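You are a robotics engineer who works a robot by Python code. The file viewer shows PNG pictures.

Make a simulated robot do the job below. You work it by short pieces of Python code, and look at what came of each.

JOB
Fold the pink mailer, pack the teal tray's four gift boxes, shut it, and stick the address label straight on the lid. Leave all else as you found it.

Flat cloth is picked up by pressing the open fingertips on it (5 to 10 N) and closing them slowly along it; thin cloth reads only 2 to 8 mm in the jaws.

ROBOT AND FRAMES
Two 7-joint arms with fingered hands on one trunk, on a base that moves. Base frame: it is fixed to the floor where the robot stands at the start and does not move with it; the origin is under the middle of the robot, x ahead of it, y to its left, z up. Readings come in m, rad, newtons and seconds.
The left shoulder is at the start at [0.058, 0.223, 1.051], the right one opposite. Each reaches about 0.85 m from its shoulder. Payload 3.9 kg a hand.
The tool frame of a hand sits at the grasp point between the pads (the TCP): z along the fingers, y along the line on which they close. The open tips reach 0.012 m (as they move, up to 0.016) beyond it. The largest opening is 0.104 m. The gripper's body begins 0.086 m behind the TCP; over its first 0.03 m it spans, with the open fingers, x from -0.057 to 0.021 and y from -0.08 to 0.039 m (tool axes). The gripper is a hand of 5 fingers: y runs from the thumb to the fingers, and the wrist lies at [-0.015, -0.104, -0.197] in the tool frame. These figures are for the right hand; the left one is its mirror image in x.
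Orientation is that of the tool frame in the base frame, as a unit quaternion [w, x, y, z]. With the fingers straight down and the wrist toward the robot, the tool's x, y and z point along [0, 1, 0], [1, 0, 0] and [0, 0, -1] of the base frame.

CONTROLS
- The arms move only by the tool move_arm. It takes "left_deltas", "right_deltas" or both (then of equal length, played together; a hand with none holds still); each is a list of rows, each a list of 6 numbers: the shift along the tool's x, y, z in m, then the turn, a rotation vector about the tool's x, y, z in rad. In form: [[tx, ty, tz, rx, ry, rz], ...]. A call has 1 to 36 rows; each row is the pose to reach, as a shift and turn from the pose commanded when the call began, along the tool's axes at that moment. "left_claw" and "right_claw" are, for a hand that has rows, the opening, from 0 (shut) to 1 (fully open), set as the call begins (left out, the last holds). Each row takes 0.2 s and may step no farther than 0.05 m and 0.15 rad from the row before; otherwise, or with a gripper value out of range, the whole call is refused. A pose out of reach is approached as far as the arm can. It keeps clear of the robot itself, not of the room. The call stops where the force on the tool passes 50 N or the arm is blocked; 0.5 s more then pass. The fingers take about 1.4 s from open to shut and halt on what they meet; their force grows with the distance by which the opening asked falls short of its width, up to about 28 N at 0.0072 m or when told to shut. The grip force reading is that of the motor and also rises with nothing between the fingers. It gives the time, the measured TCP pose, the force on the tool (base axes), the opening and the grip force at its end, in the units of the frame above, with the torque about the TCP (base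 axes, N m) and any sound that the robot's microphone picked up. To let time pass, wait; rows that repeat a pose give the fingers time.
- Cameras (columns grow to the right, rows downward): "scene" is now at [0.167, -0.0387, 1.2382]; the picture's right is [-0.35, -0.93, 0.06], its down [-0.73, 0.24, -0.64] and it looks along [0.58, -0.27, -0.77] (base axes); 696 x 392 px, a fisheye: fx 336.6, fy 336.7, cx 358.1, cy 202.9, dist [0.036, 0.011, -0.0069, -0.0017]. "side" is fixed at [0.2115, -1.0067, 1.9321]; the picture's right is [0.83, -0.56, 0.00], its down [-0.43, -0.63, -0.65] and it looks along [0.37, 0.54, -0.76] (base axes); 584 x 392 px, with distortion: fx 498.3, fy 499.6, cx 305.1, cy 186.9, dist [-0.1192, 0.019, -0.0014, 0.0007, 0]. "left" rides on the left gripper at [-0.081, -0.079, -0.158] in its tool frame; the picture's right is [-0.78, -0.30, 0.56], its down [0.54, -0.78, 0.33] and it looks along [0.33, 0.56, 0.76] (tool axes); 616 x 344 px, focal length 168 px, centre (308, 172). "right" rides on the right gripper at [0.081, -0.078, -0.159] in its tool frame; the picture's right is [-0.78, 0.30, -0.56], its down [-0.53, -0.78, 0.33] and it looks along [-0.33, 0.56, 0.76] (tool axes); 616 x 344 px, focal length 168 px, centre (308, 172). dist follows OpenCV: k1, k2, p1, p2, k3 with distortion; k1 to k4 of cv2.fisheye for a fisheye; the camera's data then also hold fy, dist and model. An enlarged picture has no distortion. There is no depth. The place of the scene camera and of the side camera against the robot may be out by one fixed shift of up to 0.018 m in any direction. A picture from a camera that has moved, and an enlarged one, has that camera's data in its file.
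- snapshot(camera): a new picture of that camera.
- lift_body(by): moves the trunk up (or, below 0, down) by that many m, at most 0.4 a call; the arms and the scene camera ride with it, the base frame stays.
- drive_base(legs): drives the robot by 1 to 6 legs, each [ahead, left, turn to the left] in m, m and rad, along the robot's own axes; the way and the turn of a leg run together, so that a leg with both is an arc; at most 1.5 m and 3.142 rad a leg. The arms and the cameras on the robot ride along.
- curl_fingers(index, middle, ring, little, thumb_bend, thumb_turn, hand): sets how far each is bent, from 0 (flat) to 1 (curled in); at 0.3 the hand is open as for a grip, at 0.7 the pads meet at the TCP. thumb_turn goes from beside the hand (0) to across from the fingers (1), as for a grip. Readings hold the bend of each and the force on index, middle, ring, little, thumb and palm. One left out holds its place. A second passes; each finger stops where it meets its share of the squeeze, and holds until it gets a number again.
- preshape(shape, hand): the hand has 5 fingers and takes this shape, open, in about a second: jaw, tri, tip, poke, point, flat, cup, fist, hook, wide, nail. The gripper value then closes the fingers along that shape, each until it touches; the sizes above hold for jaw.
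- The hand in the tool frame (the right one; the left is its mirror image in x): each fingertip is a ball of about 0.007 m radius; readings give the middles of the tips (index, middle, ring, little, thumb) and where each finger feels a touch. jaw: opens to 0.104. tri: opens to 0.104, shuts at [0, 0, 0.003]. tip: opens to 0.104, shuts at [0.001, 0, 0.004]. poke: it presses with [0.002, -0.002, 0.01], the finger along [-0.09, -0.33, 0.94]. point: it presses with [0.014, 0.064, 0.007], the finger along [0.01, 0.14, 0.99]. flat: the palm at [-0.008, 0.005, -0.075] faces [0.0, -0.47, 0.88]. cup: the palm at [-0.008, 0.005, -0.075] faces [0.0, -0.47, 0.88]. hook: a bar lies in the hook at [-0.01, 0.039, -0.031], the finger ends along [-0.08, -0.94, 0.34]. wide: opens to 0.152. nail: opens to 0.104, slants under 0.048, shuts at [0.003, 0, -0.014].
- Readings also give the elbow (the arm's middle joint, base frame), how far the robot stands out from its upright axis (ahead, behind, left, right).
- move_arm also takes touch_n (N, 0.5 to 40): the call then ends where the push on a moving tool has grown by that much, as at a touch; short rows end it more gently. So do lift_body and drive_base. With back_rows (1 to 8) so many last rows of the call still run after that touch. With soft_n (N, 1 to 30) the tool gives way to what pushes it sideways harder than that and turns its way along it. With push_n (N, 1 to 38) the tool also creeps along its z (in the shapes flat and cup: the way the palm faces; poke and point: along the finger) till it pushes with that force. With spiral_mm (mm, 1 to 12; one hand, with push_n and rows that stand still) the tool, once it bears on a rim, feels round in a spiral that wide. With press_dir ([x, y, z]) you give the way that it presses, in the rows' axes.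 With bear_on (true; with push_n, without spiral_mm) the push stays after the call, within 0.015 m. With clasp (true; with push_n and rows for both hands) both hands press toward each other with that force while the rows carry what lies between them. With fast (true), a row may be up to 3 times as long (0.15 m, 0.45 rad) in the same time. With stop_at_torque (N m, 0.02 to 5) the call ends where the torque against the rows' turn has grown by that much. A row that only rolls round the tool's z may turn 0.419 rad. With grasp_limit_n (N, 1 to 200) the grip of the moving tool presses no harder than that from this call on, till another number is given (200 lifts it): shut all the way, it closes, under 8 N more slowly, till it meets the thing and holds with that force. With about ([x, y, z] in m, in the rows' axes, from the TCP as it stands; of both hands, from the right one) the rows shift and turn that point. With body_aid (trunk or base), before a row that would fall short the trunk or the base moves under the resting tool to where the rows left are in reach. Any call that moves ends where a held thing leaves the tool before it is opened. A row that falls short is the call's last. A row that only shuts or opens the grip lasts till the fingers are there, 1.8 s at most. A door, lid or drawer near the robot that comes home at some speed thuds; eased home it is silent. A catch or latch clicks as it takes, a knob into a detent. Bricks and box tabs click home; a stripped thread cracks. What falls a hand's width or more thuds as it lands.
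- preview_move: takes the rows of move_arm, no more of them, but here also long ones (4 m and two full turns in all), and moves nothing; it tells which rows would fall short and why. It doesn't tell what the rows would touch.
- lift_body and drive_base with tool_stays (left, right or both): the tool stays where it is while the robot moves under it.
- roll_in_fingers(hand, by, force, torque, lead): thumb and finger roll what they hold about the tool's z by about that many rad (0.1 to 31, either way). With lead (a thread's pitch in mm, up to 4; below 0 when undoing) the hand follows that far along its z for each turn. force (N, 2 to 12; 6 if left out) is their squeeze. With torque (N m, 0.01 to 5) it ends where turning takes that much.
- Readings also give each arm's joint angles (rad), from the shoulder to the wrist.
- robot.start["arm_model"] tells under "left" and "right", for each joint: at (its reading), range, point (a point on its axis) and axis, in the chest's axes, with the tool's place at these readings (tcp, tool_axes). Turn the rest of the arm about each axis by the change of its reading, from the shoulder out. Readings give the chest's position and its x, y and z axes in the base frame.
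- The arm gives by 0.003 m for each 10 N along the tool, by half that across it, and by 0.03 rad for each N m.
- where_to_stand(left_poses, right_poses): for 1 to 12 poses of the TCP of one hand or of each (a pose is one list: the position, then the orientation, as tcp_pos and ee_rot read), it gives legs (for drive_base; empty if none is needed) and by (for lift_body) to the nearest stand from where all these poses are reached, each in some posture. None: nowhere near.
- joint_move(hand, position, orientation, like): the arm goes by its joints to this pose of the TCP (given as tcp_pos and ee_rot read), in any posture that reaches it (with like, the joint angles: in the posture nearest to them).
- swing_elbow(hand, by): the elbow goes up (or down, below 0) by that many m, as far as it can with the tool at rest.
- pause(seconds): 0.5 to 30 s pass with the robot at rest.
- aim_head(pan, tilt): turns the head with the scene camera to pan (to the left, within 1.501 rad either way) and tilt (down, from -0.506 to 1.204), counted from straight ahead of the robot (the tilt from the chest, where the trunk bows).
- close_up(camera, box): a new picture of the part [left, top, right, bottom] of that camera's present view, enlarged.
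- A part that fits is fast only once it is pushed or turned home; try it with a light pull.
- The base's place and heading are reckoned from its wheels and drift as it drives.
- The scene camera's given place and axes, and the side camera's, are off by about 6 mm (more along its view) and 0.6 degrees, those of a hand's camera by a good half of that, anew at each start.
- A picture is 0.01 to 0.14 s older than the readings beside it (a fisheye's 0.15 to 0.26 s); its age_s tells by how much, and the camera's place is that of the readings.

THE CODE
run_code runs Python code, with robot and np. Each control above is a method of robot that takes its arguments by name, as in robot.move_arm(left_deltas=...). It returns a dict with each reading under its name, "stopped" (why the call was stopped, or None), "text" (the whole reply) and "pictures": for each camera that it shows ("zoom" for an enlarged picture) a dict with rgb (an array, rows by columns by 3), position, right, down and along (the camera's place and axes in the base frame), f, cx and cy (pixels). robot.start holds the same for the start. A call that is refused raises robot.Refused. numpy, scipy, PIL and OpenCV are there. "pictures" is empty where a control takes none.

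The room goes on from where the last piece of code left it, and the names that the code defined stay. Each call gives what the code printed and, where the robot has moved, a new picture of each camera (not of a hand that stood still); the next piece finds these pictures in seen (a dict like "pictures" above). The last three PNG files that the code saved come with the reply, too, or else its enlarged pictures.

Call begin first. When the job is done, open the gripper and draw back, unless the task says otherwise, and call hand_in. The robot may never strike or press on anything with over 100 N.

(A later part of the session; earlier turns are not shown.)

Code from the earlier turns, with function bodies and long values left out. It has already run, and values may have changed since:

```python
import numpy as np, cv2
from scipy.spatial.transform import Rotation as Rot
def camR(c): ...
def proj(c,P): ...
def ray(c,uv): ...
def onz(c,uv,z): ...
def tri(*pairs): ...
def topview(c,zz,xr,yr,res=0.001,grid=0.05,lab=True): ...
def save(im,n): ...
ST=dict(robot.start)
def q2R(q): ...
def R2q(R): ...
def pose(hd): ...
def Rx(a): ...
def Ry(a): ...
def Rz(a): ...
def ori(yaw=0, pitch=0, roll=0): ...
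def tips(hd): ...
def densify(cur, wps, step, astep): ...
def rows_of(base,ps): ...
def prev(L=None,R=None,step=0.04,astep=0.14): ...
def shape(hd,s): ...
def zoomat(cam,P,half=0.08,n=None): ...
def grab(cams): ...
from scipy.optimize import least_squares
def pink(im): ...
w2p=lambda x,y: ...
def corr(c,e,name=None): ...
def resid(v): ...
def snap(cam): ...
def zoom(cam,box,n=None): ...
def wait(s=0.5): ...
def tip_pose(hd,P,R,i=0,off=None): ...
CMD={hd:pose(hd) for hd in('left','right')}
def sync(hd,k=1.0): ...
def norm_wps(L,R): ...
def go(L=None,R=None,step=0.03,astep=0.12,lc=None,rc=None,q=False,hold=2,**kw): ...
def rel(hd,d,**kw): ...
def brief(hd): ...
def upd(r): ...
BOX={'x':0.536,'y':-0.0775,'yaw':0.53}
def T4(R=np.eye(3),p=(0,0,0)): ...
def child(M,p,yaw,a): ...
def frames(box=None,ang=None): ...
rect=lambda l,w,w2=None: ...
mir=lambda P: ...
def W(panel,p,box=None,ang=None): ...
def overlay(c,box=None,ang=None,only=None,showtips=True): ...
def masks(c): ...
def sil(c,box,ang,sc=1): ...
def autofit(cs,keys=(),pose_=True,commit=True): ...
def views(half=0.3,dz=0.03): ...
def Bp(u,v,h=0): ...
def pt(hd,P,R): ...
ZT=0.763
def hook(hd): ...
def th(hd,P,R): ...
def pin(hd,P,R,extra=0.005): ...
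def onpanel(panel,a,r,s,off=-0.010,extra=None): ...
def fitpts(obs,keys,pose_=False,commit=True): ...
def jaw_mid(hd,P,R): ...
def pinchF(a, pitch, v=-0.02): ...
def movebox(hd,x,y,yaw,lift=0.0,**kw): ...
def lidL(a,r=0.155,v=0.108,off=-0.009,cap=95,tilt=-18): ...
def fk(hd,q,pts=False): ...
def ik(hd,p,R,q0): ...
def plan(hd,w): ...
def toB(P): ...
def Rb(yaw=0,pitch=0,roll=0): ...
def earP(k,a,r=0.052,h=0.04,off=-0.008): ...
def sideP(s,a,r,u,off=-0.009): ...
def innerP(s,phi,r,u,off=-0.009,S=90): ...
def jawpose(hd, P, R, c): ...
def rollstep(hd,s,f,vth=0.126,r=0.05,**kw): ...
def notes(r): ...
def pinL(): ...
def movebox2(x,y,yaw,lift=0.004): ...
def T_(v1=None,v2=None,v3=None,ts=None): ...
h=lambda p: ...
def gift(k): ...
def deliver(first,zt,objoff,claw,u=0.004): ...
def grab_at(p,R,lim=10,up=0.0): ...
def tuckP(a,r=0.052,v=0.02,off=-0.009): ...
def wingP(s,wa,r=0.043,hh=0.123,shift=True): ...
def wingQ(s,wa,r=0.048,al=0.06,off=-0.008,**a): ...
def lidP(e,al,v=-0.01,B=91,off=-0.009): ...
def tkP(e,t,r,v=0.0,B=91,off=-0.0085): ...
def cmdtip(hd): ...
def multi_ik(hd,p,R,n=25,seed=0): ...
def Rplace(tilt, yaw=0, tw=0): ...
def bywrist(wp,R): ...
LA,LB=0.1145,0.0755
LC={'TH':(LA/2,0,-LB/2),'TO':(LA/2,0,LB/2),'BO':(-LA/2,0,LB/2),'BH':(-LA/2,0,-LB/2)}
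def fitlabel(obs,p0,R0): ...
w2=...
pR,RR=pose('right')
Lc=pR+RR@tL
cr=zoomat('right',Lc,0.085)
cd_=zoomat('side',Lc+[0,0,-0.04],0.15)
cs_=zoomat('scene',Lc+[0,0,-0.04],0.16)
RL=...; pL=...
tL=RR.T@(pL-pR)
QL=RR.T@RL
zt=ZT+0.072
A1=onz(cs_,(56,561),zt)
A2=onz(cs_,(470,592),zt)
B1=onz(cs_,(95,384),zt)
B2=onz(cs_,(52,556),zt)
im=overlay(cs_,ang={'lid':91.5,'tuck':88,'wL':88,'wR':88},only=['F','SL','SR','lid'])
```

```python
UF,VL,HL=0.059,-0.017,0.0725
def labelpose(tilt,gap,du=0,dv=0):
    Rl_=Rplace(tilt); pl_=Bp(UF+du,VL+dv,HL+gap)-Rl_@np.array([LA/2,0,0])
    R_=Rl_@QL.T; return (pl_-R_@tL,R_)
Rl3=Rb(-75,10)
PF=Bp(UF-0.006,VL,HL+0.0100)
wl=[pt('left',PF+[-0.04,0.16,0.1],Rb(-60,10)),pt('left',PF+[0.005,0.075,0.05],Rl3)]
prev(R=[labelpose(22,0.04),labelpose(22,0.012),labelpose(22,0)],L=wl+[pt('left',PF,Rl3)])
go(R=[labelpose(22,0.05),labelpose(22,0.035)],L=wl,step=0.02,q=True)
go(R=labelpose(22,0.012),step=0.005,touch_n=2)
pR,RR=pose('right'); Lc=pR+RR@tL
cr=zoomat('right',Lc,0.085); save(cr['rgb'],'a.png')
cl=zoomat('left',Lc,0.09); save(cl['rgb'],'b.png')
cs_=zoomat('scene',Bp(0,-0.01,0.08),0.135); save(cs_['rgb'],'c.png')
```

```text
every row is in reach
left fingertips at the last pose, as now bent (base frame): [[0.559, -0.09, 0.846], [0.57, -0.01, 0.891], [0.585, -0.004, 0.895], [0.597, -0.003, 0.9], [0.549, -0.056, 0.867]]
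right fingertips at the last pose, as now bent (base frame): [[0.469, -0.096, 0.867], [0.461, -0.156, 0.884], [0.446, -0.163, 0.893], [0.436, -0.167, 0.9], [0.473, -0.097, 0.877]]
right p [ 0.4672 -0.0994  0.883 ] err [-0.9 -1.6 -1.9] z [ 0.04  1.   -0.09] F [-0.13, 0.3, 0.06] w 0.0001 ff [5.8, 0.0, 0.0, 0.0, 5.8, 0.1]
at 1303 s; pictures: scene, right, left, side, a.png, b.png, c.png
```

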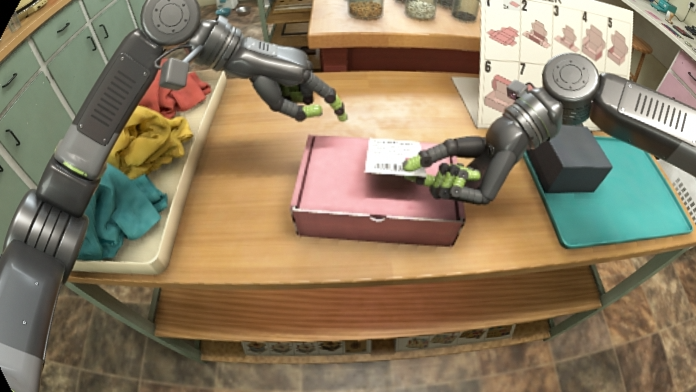

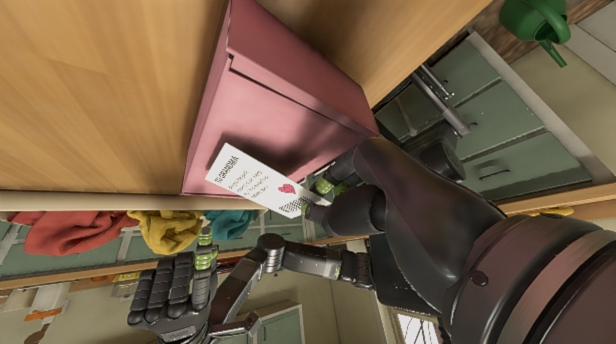

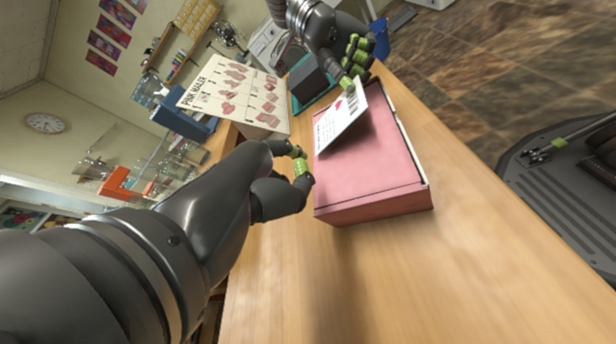

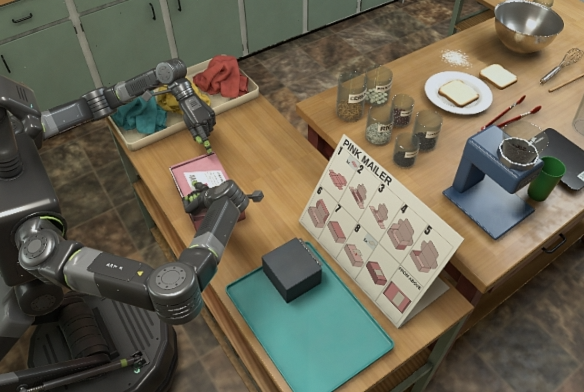

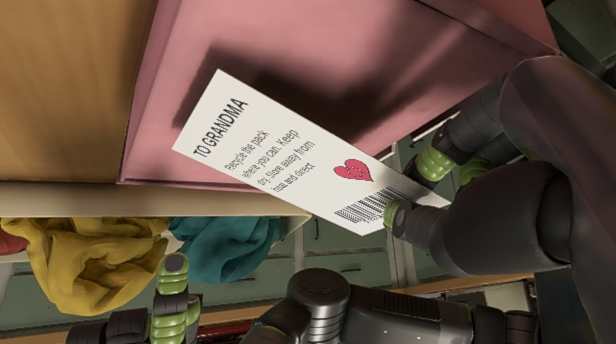

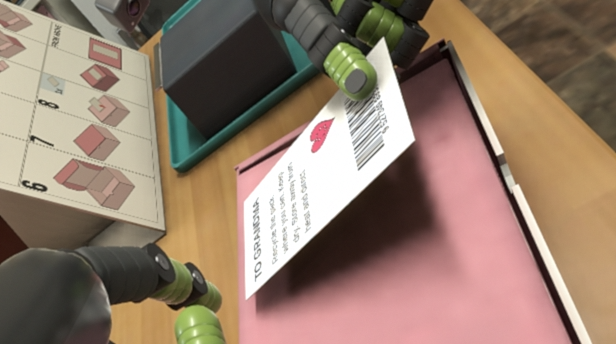

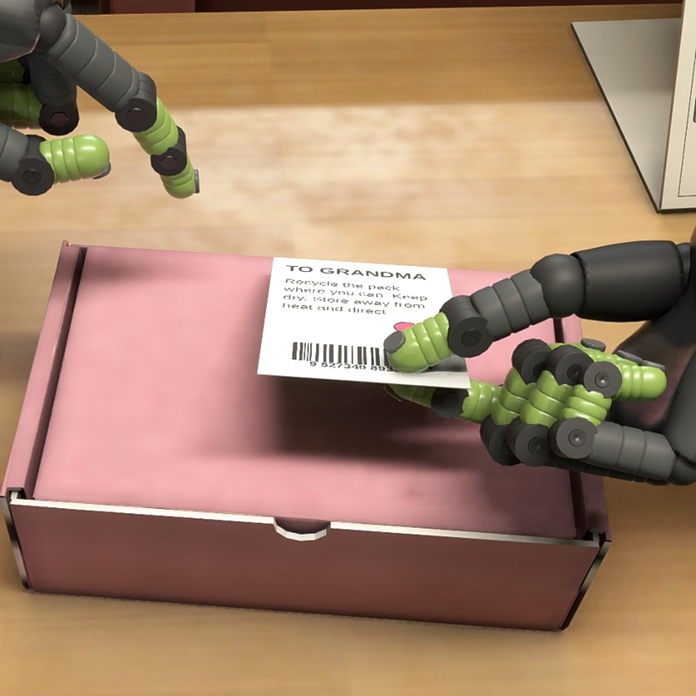

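```python
pL,RL=fitlabel([(cr,(217,68),'TH'),(cr,(171,148),'TO'),(cr,(363,236),'BO'),(cr,(453,202),'BH'),(cl,(246,299),'TO'),(cl,(244,200),'TH'),(cl,(415,141),'BO'),(cl,(385,37),'BH'),
 (cs_,(273,256),'TO'),(cs_,(449,267),'TH'),(cs_,(258,374),'BO'),(cs_,(470,388),'BH')],Lc,RR@QL)
print(RR.T@(pL-pR),np.degrees(Rot.from_matrix(RR.T@RL).as_rotvec()).round(1)); 
for k,v_ in LC.items(): print(k,toB(pL+RL@np.array(v_)).round(4))
print('lid back edge',[toB(onz(cs_,uv,ZT+0.073)).round(4) for uv in ((86,246),(270,257),(520,273))])
print('lid left edge',[toB(onz(cs_,uv,ZT+hh)).round(4) for uv,hh in (((86,246),0.073),((35,499),0.0675))])
print('front wall',[toB(onz(cs_,uv,ZT+0.0715)).round(4) for uv in ((17,502),(590,542))])
```

```text
res [-1.3 -0.3 -1.1 -1.3 -1.9 -2.3 -3.9 -0.3 -0.7 -1.  -0.6 -0.4  1.7 -3.1  0.3 -3.4  2.3  0.3 -2.7  1.  -0.2 -0.5 -0.8  1.1]
[ 0.0453 -0.0062  0.0159] [ 6.5  3.4 -5.1]
TH [[ 0.058  -0.056   0.0837]]
TO [[0.059  0.0195 0.083 ]]
BO [[-0.0478  0.0212  0.1243]]
BH [[-0.0488 -0.0543  0.1249]]
lid back edge [array([[0.0684, 0.1066, 0.073 ]]), array([[0.0692, 0.0221, 0.073 ]]), array([[ 0.0695, -0.0914,  0.073 ]])]
lid left edge [array([[0.0684, 0.1066, 0.073 ]]), array([[-0.0705,  0.1051,  0.0675]])]
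front wall [array([[-0.0753,  0.1107,  0.0715]]), array([[-0.074 , -0.1083,  0.0715]])]
at 1303 s; pictures: none, as the robot has not moved
```

```python
tL=RR.T@(pL-pR); QL=RR.T@RL; BOX['yaw']+=0.35; UF=0.058
go(R=labelpose(22,0.006),step=0.003,touch_n=2,hold=3)
go(R=labelpose(22,0.0005),step=0.002,touch_n=2,hold=3)
pR,RR=pose('right'); Lc=pR+RR@tL
for k,v_ in LC.items(): print(k,toB(pR+RR@(tL+QL@np.array(v_))).round(4))
cr=zoomat('right',Lc,0.085); save(cr['rgb'],'a.png')
cl=zoomat('left',Lc,0.09); save(cl['rgb'],'b.png')
cs_=zoomat('scene',Bp(0,-0.01,0.08),0.135); save(cs_['rgb'],'c.png')
```

```text
right p [ 0.467  -0.1001  0.8789] err [-0.7 -0.1 -0.6] z [ 0.01  1.   -0.08] F [-0.08, -0.61, -0.33] w 0.0001 ff [5.9, 0.0, 0.1, 0.0, 5.9, 0.1]
right p [ 0.4675 -0.1016  0.8737] err [-0.2 -1.6 -0.3] z [ 0.01  1.   -0.08] F [0.01, -0.17, -0.15] w 0.0001 ff [5.8, 0.0, 0.0, 0.0, 5.7, 0.0]
TH [[ 0.0581 -0.0559  0.0727]]
TO [[0.0577 0.0196 0.0728]]
BO [[-0.0484  0.019   0.1157]]
BH [[-0.048  -0.0565  0.1156]]
at 1306 s; pictures: scene, right, side, a.png, b.png, c.png
```

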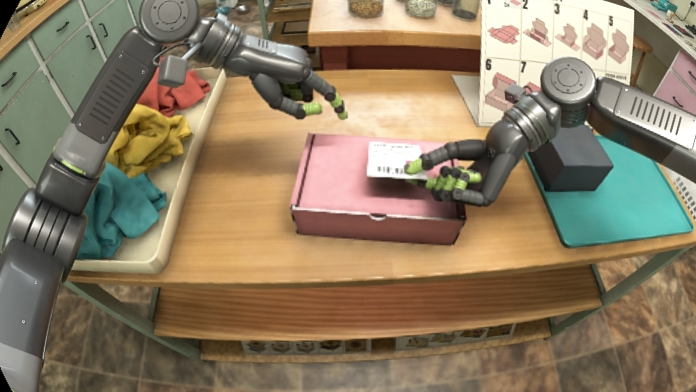

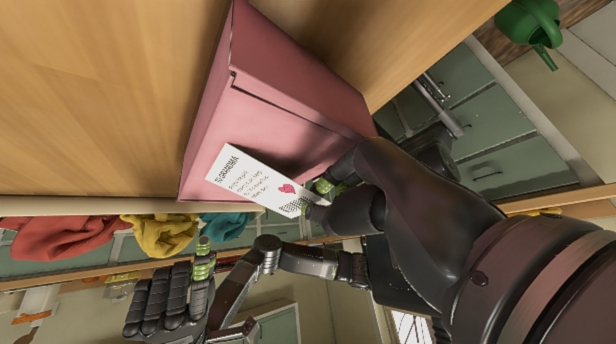

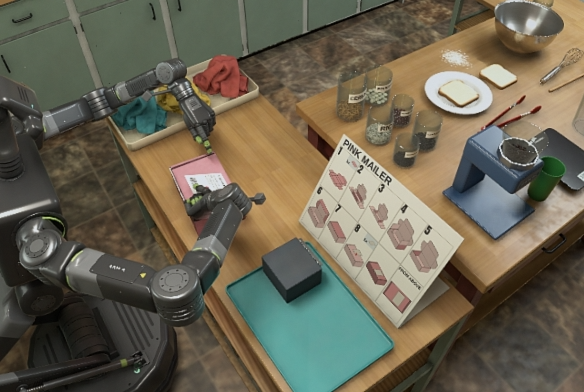

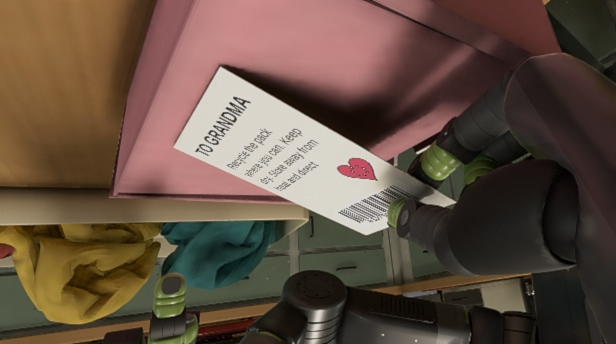

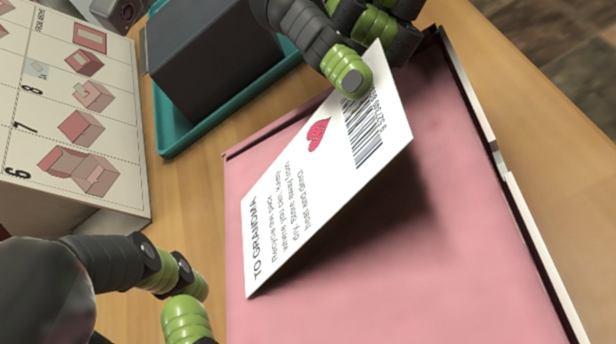

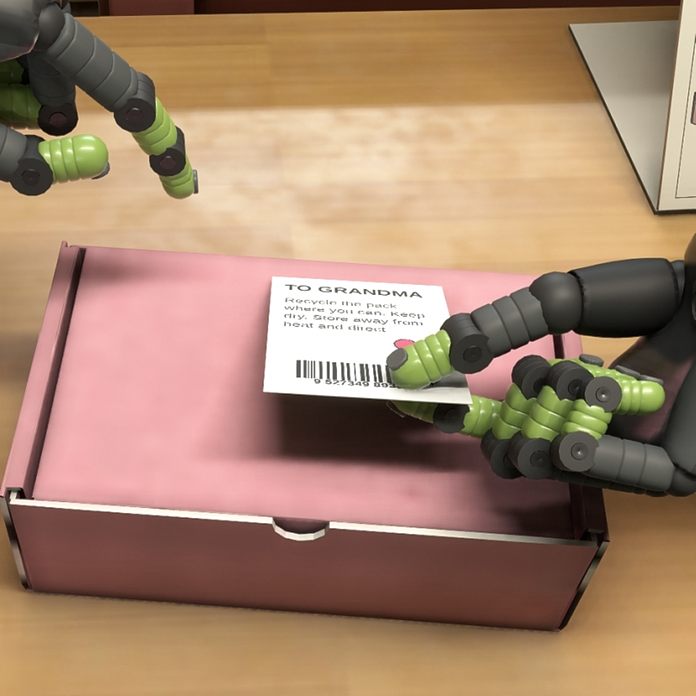

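```python
Rl3=Rb(-75,10)
PF=Bp(UF-0.007,VL-0.001,HL+0.0100)
rel('right',[0,0,-0.001],step=0.001,q=True)
go(L=[pt('left',PF+[0,0.01,0.025],Rl3),pt('left',PF+[0,0,0.008],Rl3)],step=0.01,hold=3)
print(toB(tips('left')[0]))
go(L=pt('left',PF+[0,0,-0.005],Rl3),step=0.001,touch_n=1.5)
print(toB(tips('left')[0]),ST['right_mean force'])
pR,RR=pose('right'); Lc=pR+RR@tL
cr=zoomat('right',Lc,0.085); save(cr['rgb'],'a.png')
cl=zoomat('left',Lc,0.09); save(cl['rgb'],'b.png')
cs_=zoomat('scene',Bp(0,-0.01,0.08),0.135); save(cs_['rgb'],'c.png')
```

```text
left p [ 0.563  -0.0293  0.8418] err [ 1.3 -0.4 -0.8] z [ 0.02 -0.17 -0.98] F [-0.1, -0.1, 0.08] w 0.0958 ff [0.0, 0.0, 0.1, 0.0, 0.0, 0.0]
[[ 0.0527 -0.0164  0.0893]]
STOPPED: stopped in row 14 (left hand): the force on the tool changed by as much as was asked; the commanded pose now lies on the row's line, as far along as the tool got
left p [ 0.5625 -0.0283  0.8316] err [0. 0. 0.] z [ 0.02 -0.18 -0.98] F [0.14, 0.29, 1.86] w 0.0 ff [2.1, 0.0, 0.0, 0.0, 0.1, 0.1]
[[ 0.0515 -0.0171  0.0803]] [-0.28, 0.13, 0.26]
at 1313 s; pictures: scene, left, side, a.png, b.png, c.png
```

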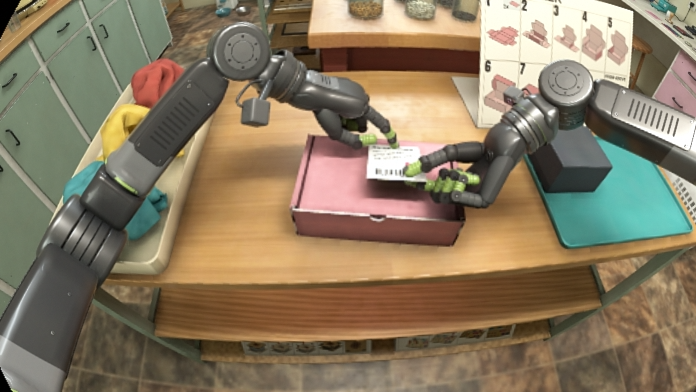

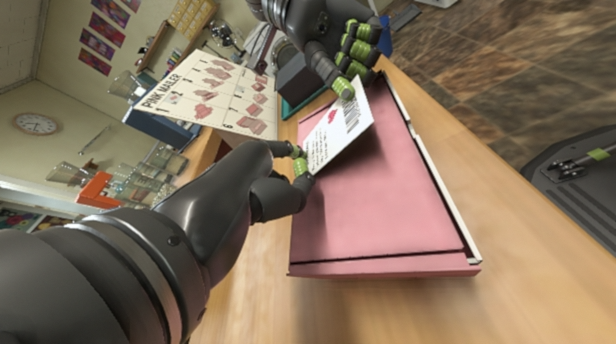

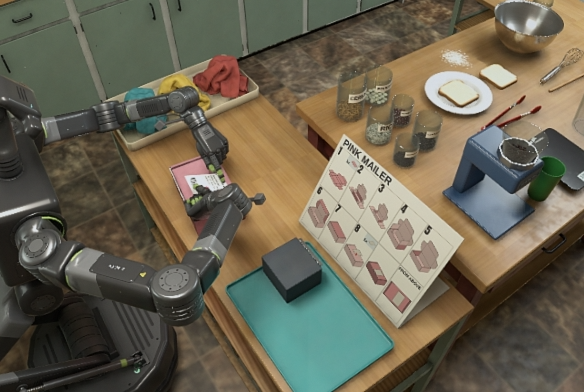

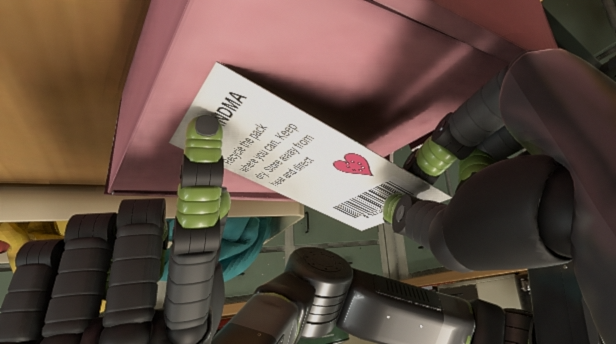

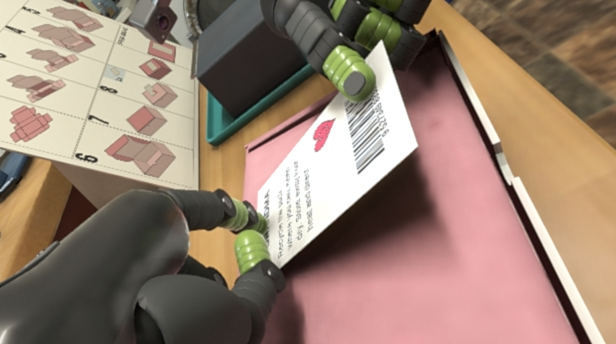

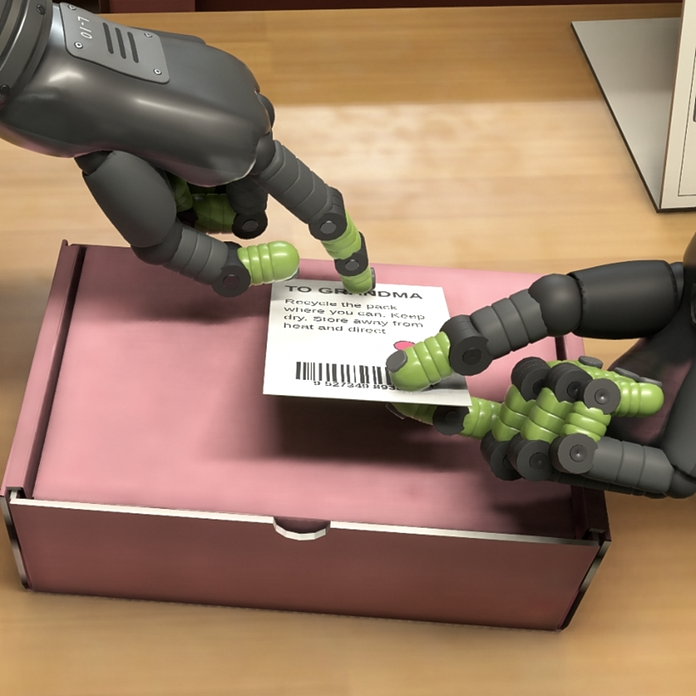

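```python
pd_=(CMD['left'][1].T@np.array([0,0,-1.0])).round(4).tolist()
r_=upd(robot.move_arm(left_deltas=[[0]*6]*5,push_n=2.5,bear_on=True,press_dir=pd_)); print(r_['stopped'],ST['left_wrist_force'],toB(tips('left')[0]))
go(R=CMD['right'],rc=0.1,hold=6)
print(ST['left_wrist_force'],ST['left_finger forces'],toB(tips('left')[0]),toB(tips('right')[[0,4]]))
pR,RR=pose('right'); Lc=pR+RR@tL
cr=zoomat('right',Lc,0.085); save(cr['rgb'],'a.png')
cl=zoomat('left',Lc,0.09); save(cl['rgb'],'b.png')
cs_=zoomat('scene',Bp(0,-0.01,0.08),0.135); save(cs_['rgb'],'c.png')
```

```text
None [-0.1, 0.6, 2.2] [[ 0.0503 -0.0185  0.0792]]
right p [ 0.467  -0.1021  0.8739] err [-0.5 -1.5  0.7] z [ 0.01  1.   -0.08] F [0.06, 0.08, -0.32] w 0.009 ff [0.2, 0.0, 0.0, 0.0, 0.0, 0.0]
[0.5, 0.0, 2.4] [2.5, 0.0, 0.1, 0.0, 0.1, 0.0] [[ 0.0504 -0.0185  0.0788]] [[-0.0418 -0.0357  0.0982]
 [-0.0311 -0.0337  0.1209]]
at 1317 s; pictures: scene, right, left, side, a.png, b.png, c.png
```

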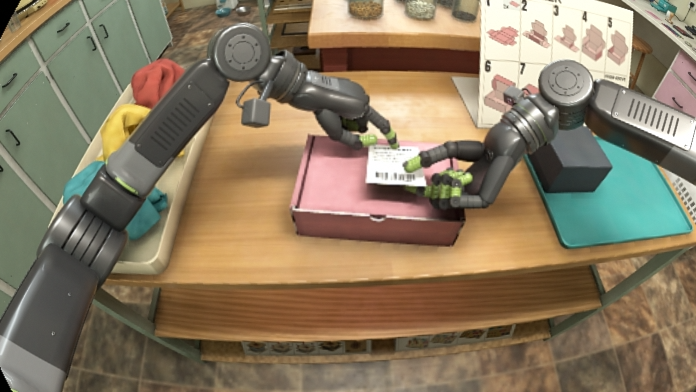

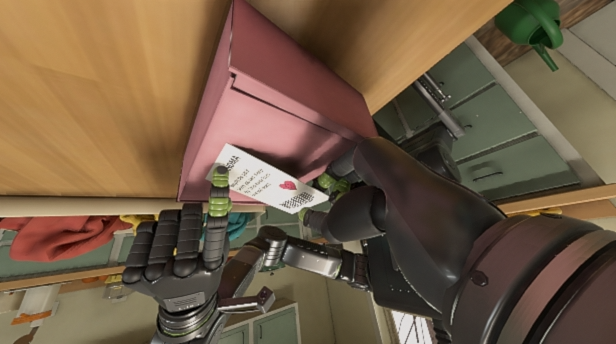

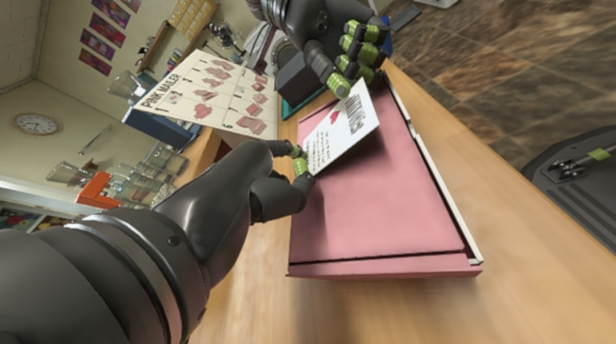

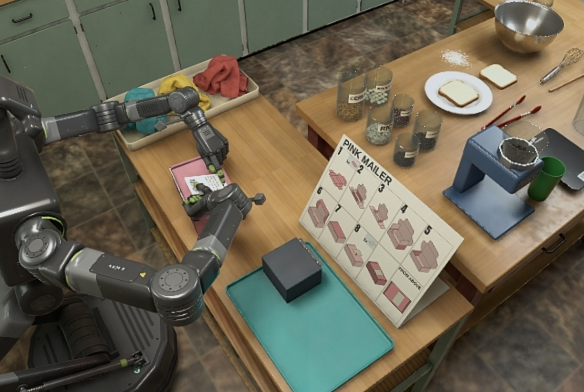

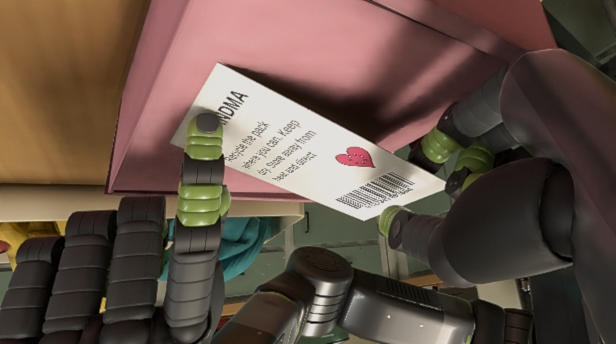

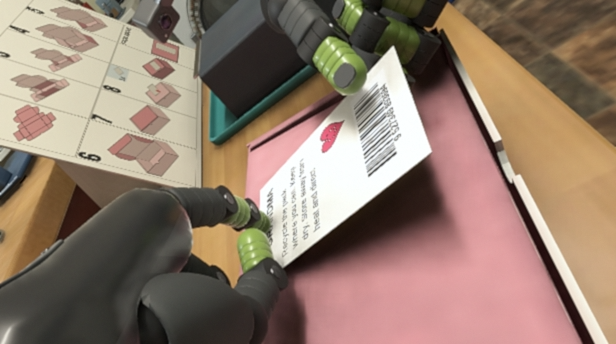

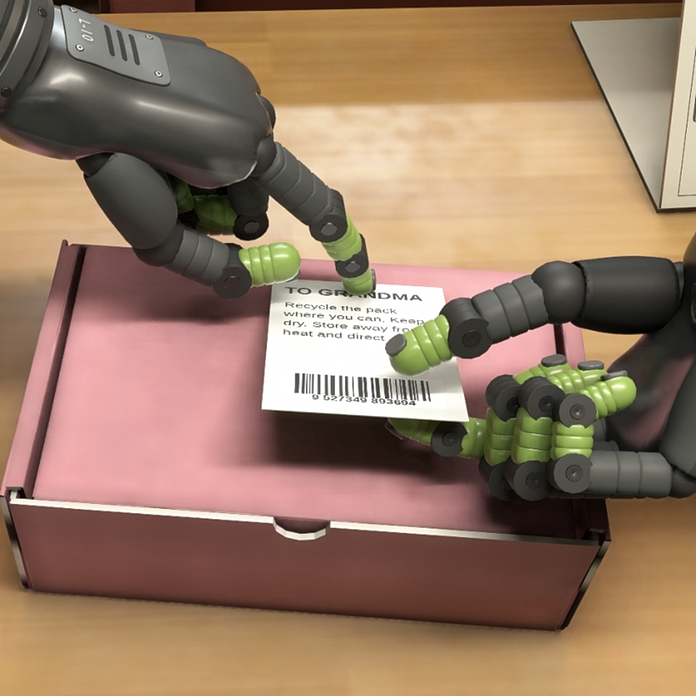

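```python
U=Rz(BOX['yaw'])@np.array([1.,0,0])
p0,R0=CMD['right']; ti=np.array(ST['right_fingertips'][0]); T0=p0+R0@ti
R1=Rot.from_rotvec(np.radians(-9)*U).as_matrix()@R0
print(R0[:,2].round(2),R1[:,2].round(2))
go(R=[(T0-0.005*U+[0,0,-0.005]-R1@ti,R1)],step=0.002,astep=0.03,touch_n=2.5)
if not ST['stopped']:
    go(R=[(T0-0.02*U+[0,0,-0.006]-R1@ti,R1),(T0-0.036*U+[0,0,-0.006]-R1@ti,R1)],step=0.0015,touch_n=2.5,hold=4)
print(ST['left_wrist_force'],ST['left_finger forces'],toB(tips('left')[0]),toB(tips('right')[[0,4]]))
cl=zoomat('left',Bp(0,-0.017,0.075),0.1); save(cl['rgb'],'b.png')
cs_=zoomat('scene',Bp(0,-0.01,0.08),0.135); save(cs_['rgb'],'c.png')
```

```text
[ 0.02  1.   -0.08] [ 0.01  0.97 -0.23]
right p [ 0.4623 -0.0981  0.8669] err [-0.3 -0.1 -1.1] z [ 0.01  0.97 -0.23] F [-0.26, -0.11, -0.26] w 0.009 ff [0.2, 0.1, 0.1, 0.1, 0.0, 0.1]
right p [ 0.4327 -0.0963  0.8678] err [ 0.5 -1.4  0.2] z [ 0.01  0.97 -0.23] F [-0.23, -0.25, 0.07] w 0.0091 ff [0.1, 0.0, 0.0, 0.1, 0.1, 0.0]
[1.2, 0.7, 2.0] [1.9, 0.1, 0.0, 0.1, 0.0, 0.0] [[ 0.0509 -0.0187  0.0767]] [[-0.0765 -0.0361  0.0918]
 [-0.0658 -0.0305  0.114 ]]
at 1324 s; pictures: scene, right, left, side, b.png, c.png
```

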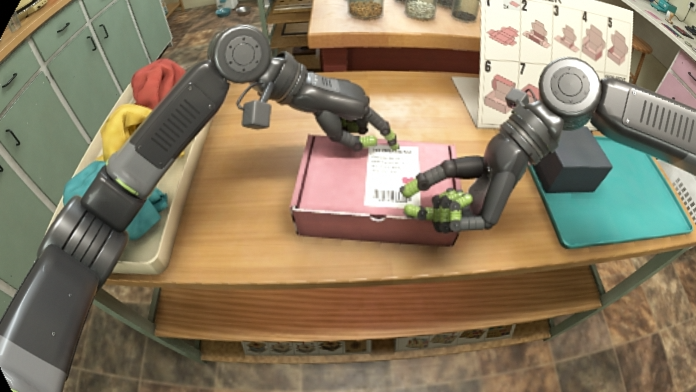

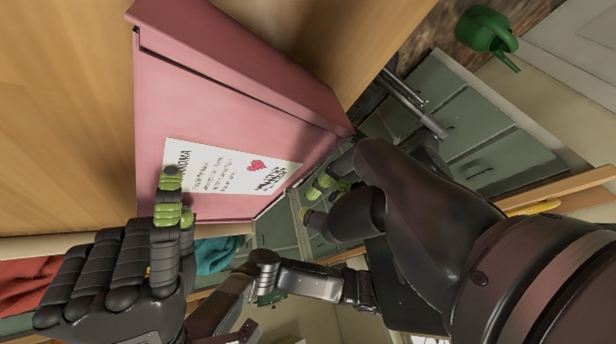

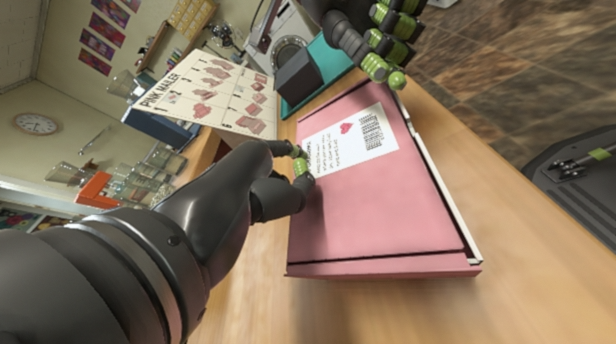

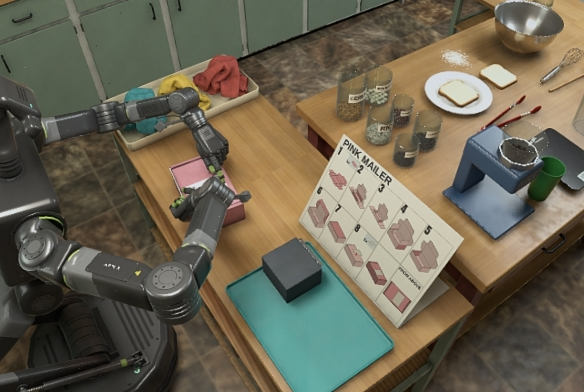

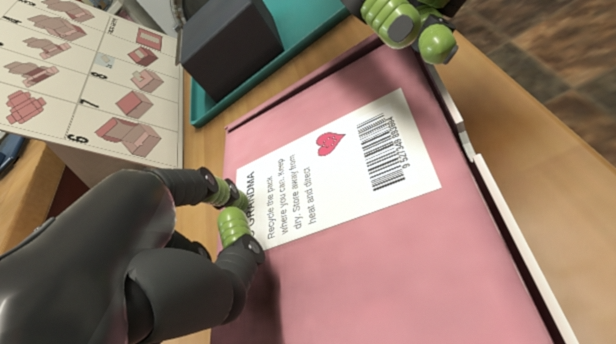

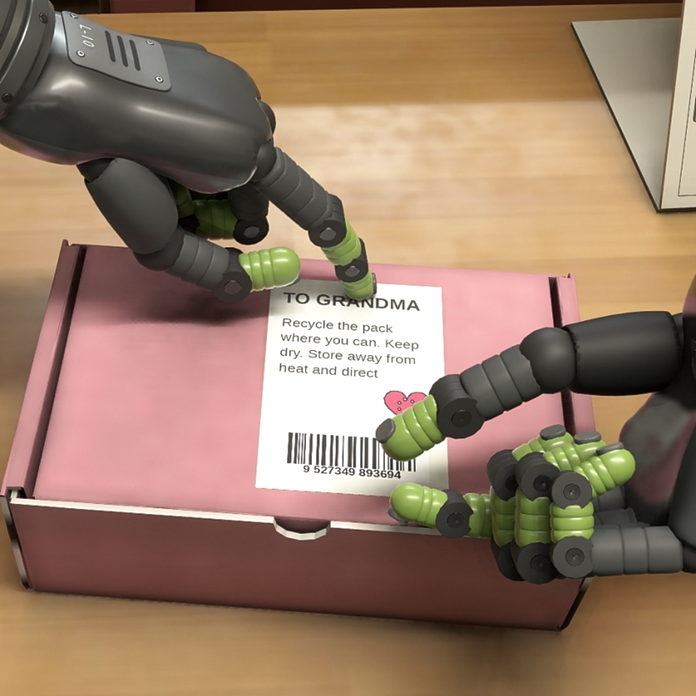

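```python
p0,R0=CMD['right']
go(R=[(p0+[0,-0.005,0.04],R0),(p0+[0.01,-0.10,0.10],R0)],step=0.015,q=True)
wait(0.5); sync('left')
rel('left',[0,0,0.02],step=0.004,q=True)
go(L=pt('left',Bp(0.02,0.14,0.17),Rl3),q=True)
cs_=zoomat('scene',Bp(0,0,0.07),0.135); save(cs_['rgb'],'a.png')
```

```text
at 1330 s; pictures: scene, right, left, side, a.png
```

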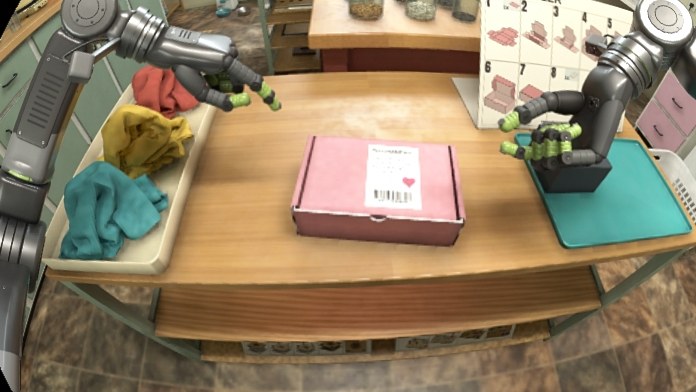

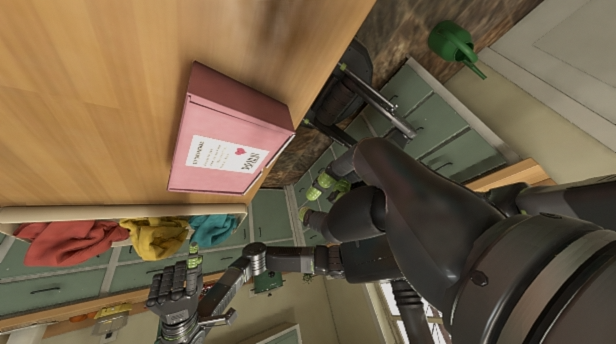

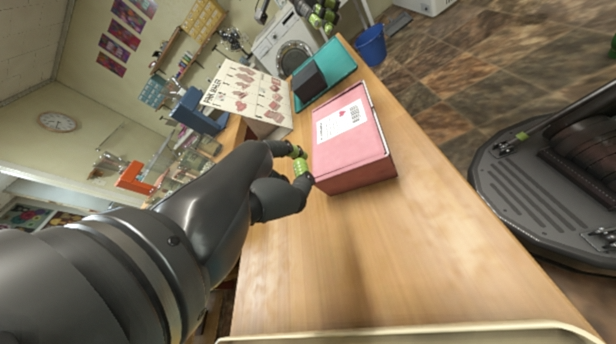

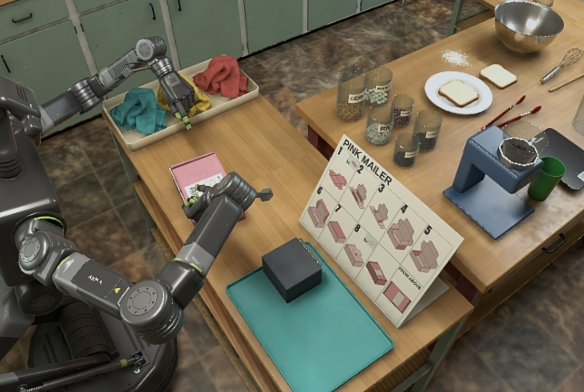

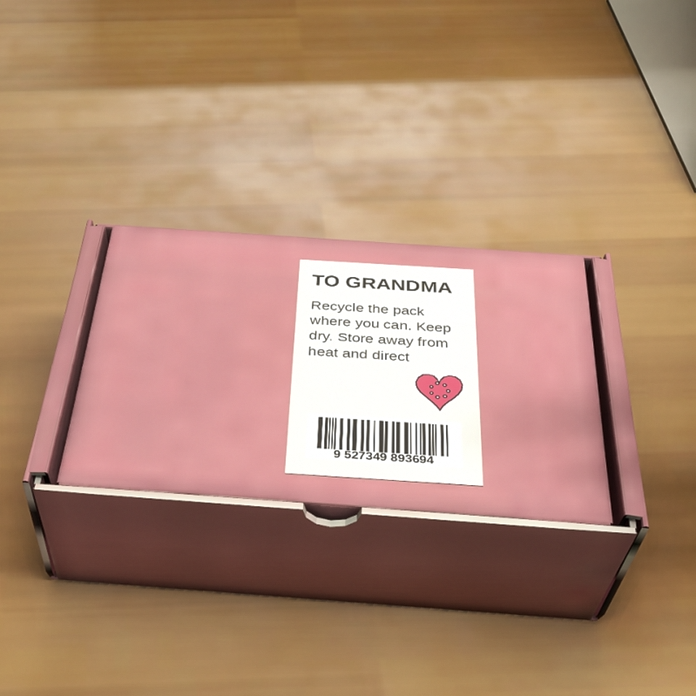

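```python
def onlid(c,uv):
    hh=0.07
    for i in range(4):
        q=toB(onz(c,uv,ZT+hh)).reshape(3); hh=0.073+(q[0]-0.07)*0.04
    return q
def measure(c,lab,lid):
    Lq=np.array([onlid(c,uv) for uv in lab]); Dq=np.array([onlid(c,uv) for uv in lid])
    def ang(Q): # BL,BR,FR,FL
        a=(Q[0]-Q[3])+(Q[1]-Q[2]); b=(Q[0]-Q[1])+(Q[3]-Q[2]); return np.degrees(np.arctan2(a[1],a[0])),np.degrees(np.arctan2(-b[0],b[1]))
    print('label',Lq[:,:2].round(4).tolist(),np.round(ang(Lq),2)); print('lid',Dq[:,:2].round(4).tolist(),np.round(ang(Dq),2)); print('offset',(Lq.mean(0)-Dq.mean(0))[:2])
    return Lq
Lq=measure(cs_,[(300,259),(473,269),(483,486),(285,473)],[(112,226),(583,257),(612,523),(58,484)])
Cq=Lq.mean(0)
def lidh(u_): return 0.0725+(u_-0.058)*0.045
def dab(du,dv,F=7):
    u_,v_=Cq[0]+du,Cq[1]+dv; P=Bp(u_,v_,lidh(u_)+0.0055)
    go(L=pt('left',P+[0,0,0.008],Rl3),step=0.012,q=True)
    go(L=pt('left',P+[0,0,0.001],Rl3),step=0.003,q=True,hold=1)
    pd_=(CMD['left'][1].T@np.array([0,0,-1.0])).round(4).tolist()
    r_=upd(robot.move_arm(left_deltas=[[0]*6]*10,push_n=F,press_dir=pd_))
    print((du,dv),r_['stopped'],ST['left_wrist_force'],ST['left_finger forces'][0],toB(tips('left')[0]).round(4),[l for l in r_['text'].split('\n') if 'heard' in l])
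    sync('left'); go(L=pt('left',P+[0,0,0.009],Rl3),step=0.005,q=True,hold=1)
go(L=pt('left',Bp(Cq[0],Cq[1],0.11),Rl3),q=True)
dab(0,0)
cs_=zoomat('scene',Bp(0,0,0.07),0.135); save(cs_['rgb'],'a.png')
```

```text
label [[0.0561, 0.0199], [0.0565, -0.0559], [-0.057, -0.0567], [-0.0573, 0.0193]] [0.34 0.27]
lid [[0.0691, 0.1051], [0.0679, -0.1046], [-0.0697, -0.1045], [-0.0694, 0.1054]] [-0.08 -0.21]
offset [ 0.0001 -0.0187]
(0, 0) None [-0.1, 0.3, 6.4] 6.7 [[ 0.0002 -0.0178  0.0747]] []
at 1338 s; pictures: scene, left, side, a.png
```

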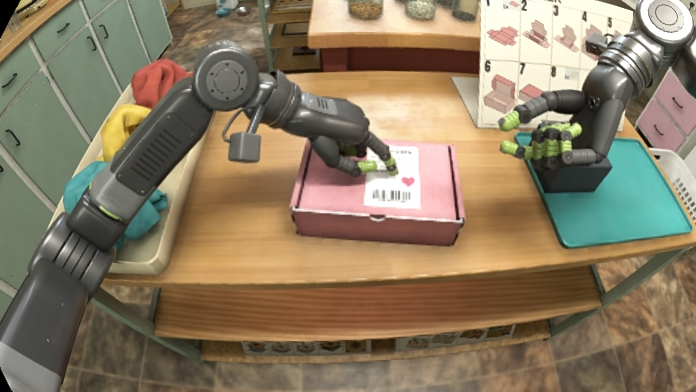

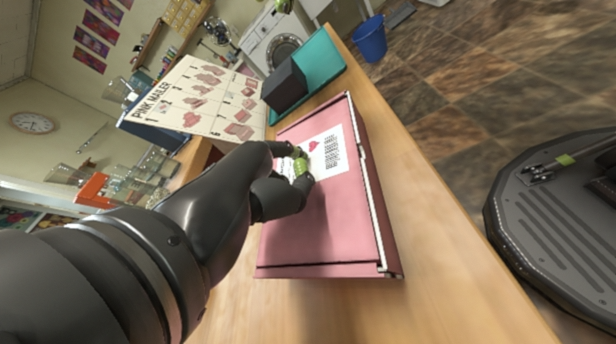

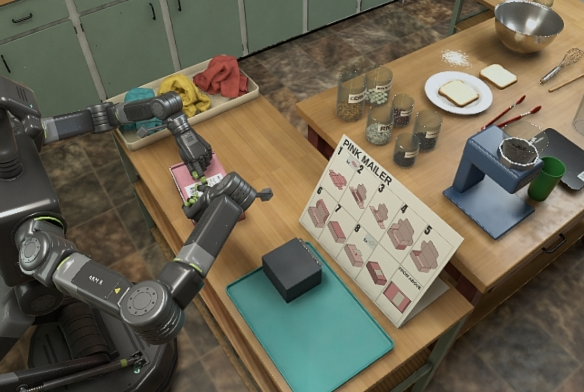

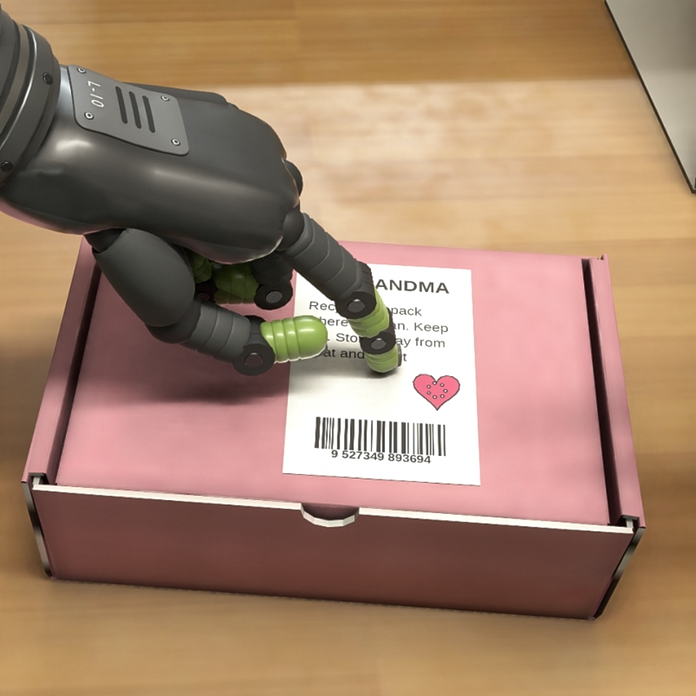

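```python
pts=[(0.017,0.026),(0.046,0.026),(0.046,0),(0.046,-0.026),(0.017,-0.026),(0.02,0),(-0.02,0),(-0.017,-0.026),(-0.046,-0.026),(-0.046,0),(-0.046,0.026),(-0.017,0.026)]
for du,dv in pts: dab(du,dv,8)
go(L=[pt('left',Bp(-0.01,0.02,0.12),Rl3),pt('left',Bp(0.0,0.16,0.18),Rl3)],q=True)
cs_=zoomat('scene',Bp(0,0,0.07),0.135); save(cs_['rgb'],'a.png')
```

```text
(0.017, 0.026) None [0.5, 2.0, 7.8] 8.3 [[0.0158 0.0063 0.0744]] []
(0.046, 0.026) None [-1.6, 0.7, 8.4] 8.6 [[0.0438 0.0087 0.0744]] []
(0.046, 0) None [-1.0, 2.6, 8.3] 8.5 [[ 0.0449 -0.0173  0.0736]] []
(0.046, -0.026) None [0.1, 0.6, 8.8] 8.8 [[ 0.0458 -0.0433  0.0759]] []
(0.017, -0.026) None [-0.9, 0.9, 8.2] 8.8 [[ 0.0168 -0.0448  0.0738]] []
(0.02, 0) None [-0.5, 0.0, 7.6] 8.2 [[ 0.0191 -0.0181  0.074 ]] []
(-0.02, 0) None [-1.1, 2.6, 8.8] 8.3 [[-0.022  -0.0174  0.0736]] []
(-0.017, -0.026) None [-0.7, 1.3, 8.0] 8.0 [[-0.0165 -0.0438  0.0721]] []
(-0.046, -0.026) None [-0.5, 1.9, 7.4] 7.8 [[-0.0484 -0.0439  0.0723]] []
(-0.046, 0) None [0.2, 1.7, 9.6] 9.3 [[-0.0466 -0.0176  0.0722]] []
(-0.046, 0.026) None [-0.8, 0.7, 6.5] 7.1 [[-0.048   0.0069  0.0717]] []
(-0.017, 0.026) None [-1.2, 1.1, 8.0] 7.7 [[-0.0184  0.0075  0.0721]] []
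at 1408 s; pictures: scene, left, side, a.png
```

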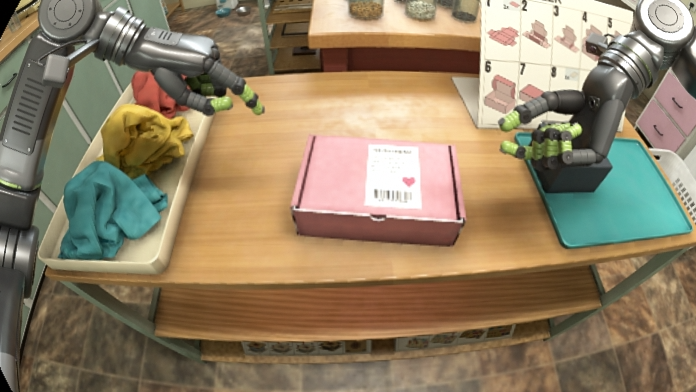

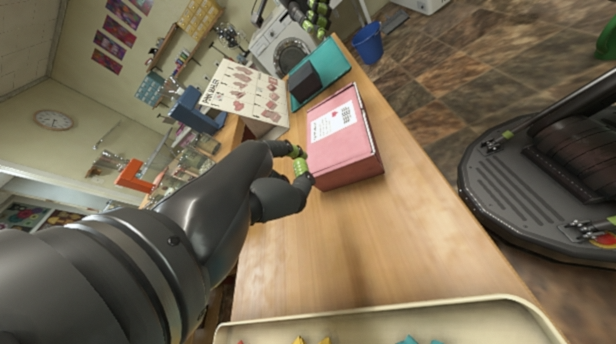

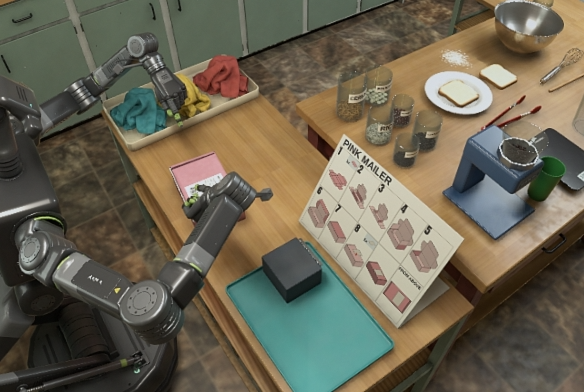

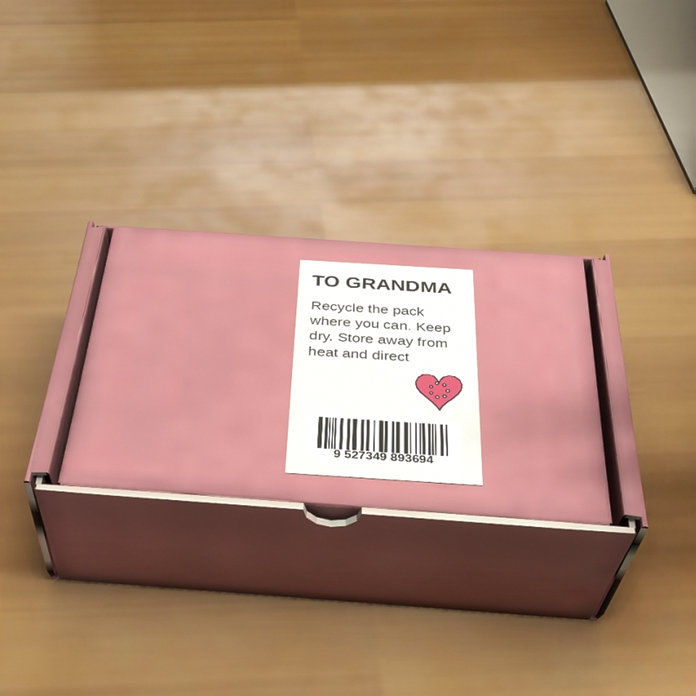

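```python
P=Bp(Cq[0],Cq[1]-0.004,lidh(Cq[0])+0.0055)
go(L=[pt('left',Bp(0,0.02,0.12),Rl3),pt('left',P+[0,0,0.008],Rl3)],q=True)
go(L=pt('left',P+[0,0,0.001],Rl3),step=0.003,q=True,hold=1)
Rc=CMD['left'][1]; pd_=(Rc.T@np.array([0,0,-1.0])).round(4).tolist(); V=Rz(BOX['yaw'])@np.array([0,1.,0])
rows=[[0]*6]*6+[list(Rc.T@V*0.001*i)+[0,0,0] for i in range(1,10)]
r_=upd(robot.move_arm(left_deltas=rows,push_n=4,press_dir=pd_)); print(r_['stopped'],ST['left_wrist_force'],toB(tips('left')[0]).round(4),toB(P))
sync('left'); rel('left',[0,0,0.02],step=0.005,q=True)
go(L=pt('left',Bp(0.0,0.16,0.18),Rl3),q=True)
cs_=zoomat('scene',Bp(0,0,0.07),0.135); save(cs_['rgb'],'a.png')
```

```text
None [-1.5, -1.5, 4.1] [[ 0.0006 -0.0117  0.074 ]] [[-0.0004 -0.0223  0.0754]]
at 1418 s; pictures: scene, side, a.png
```

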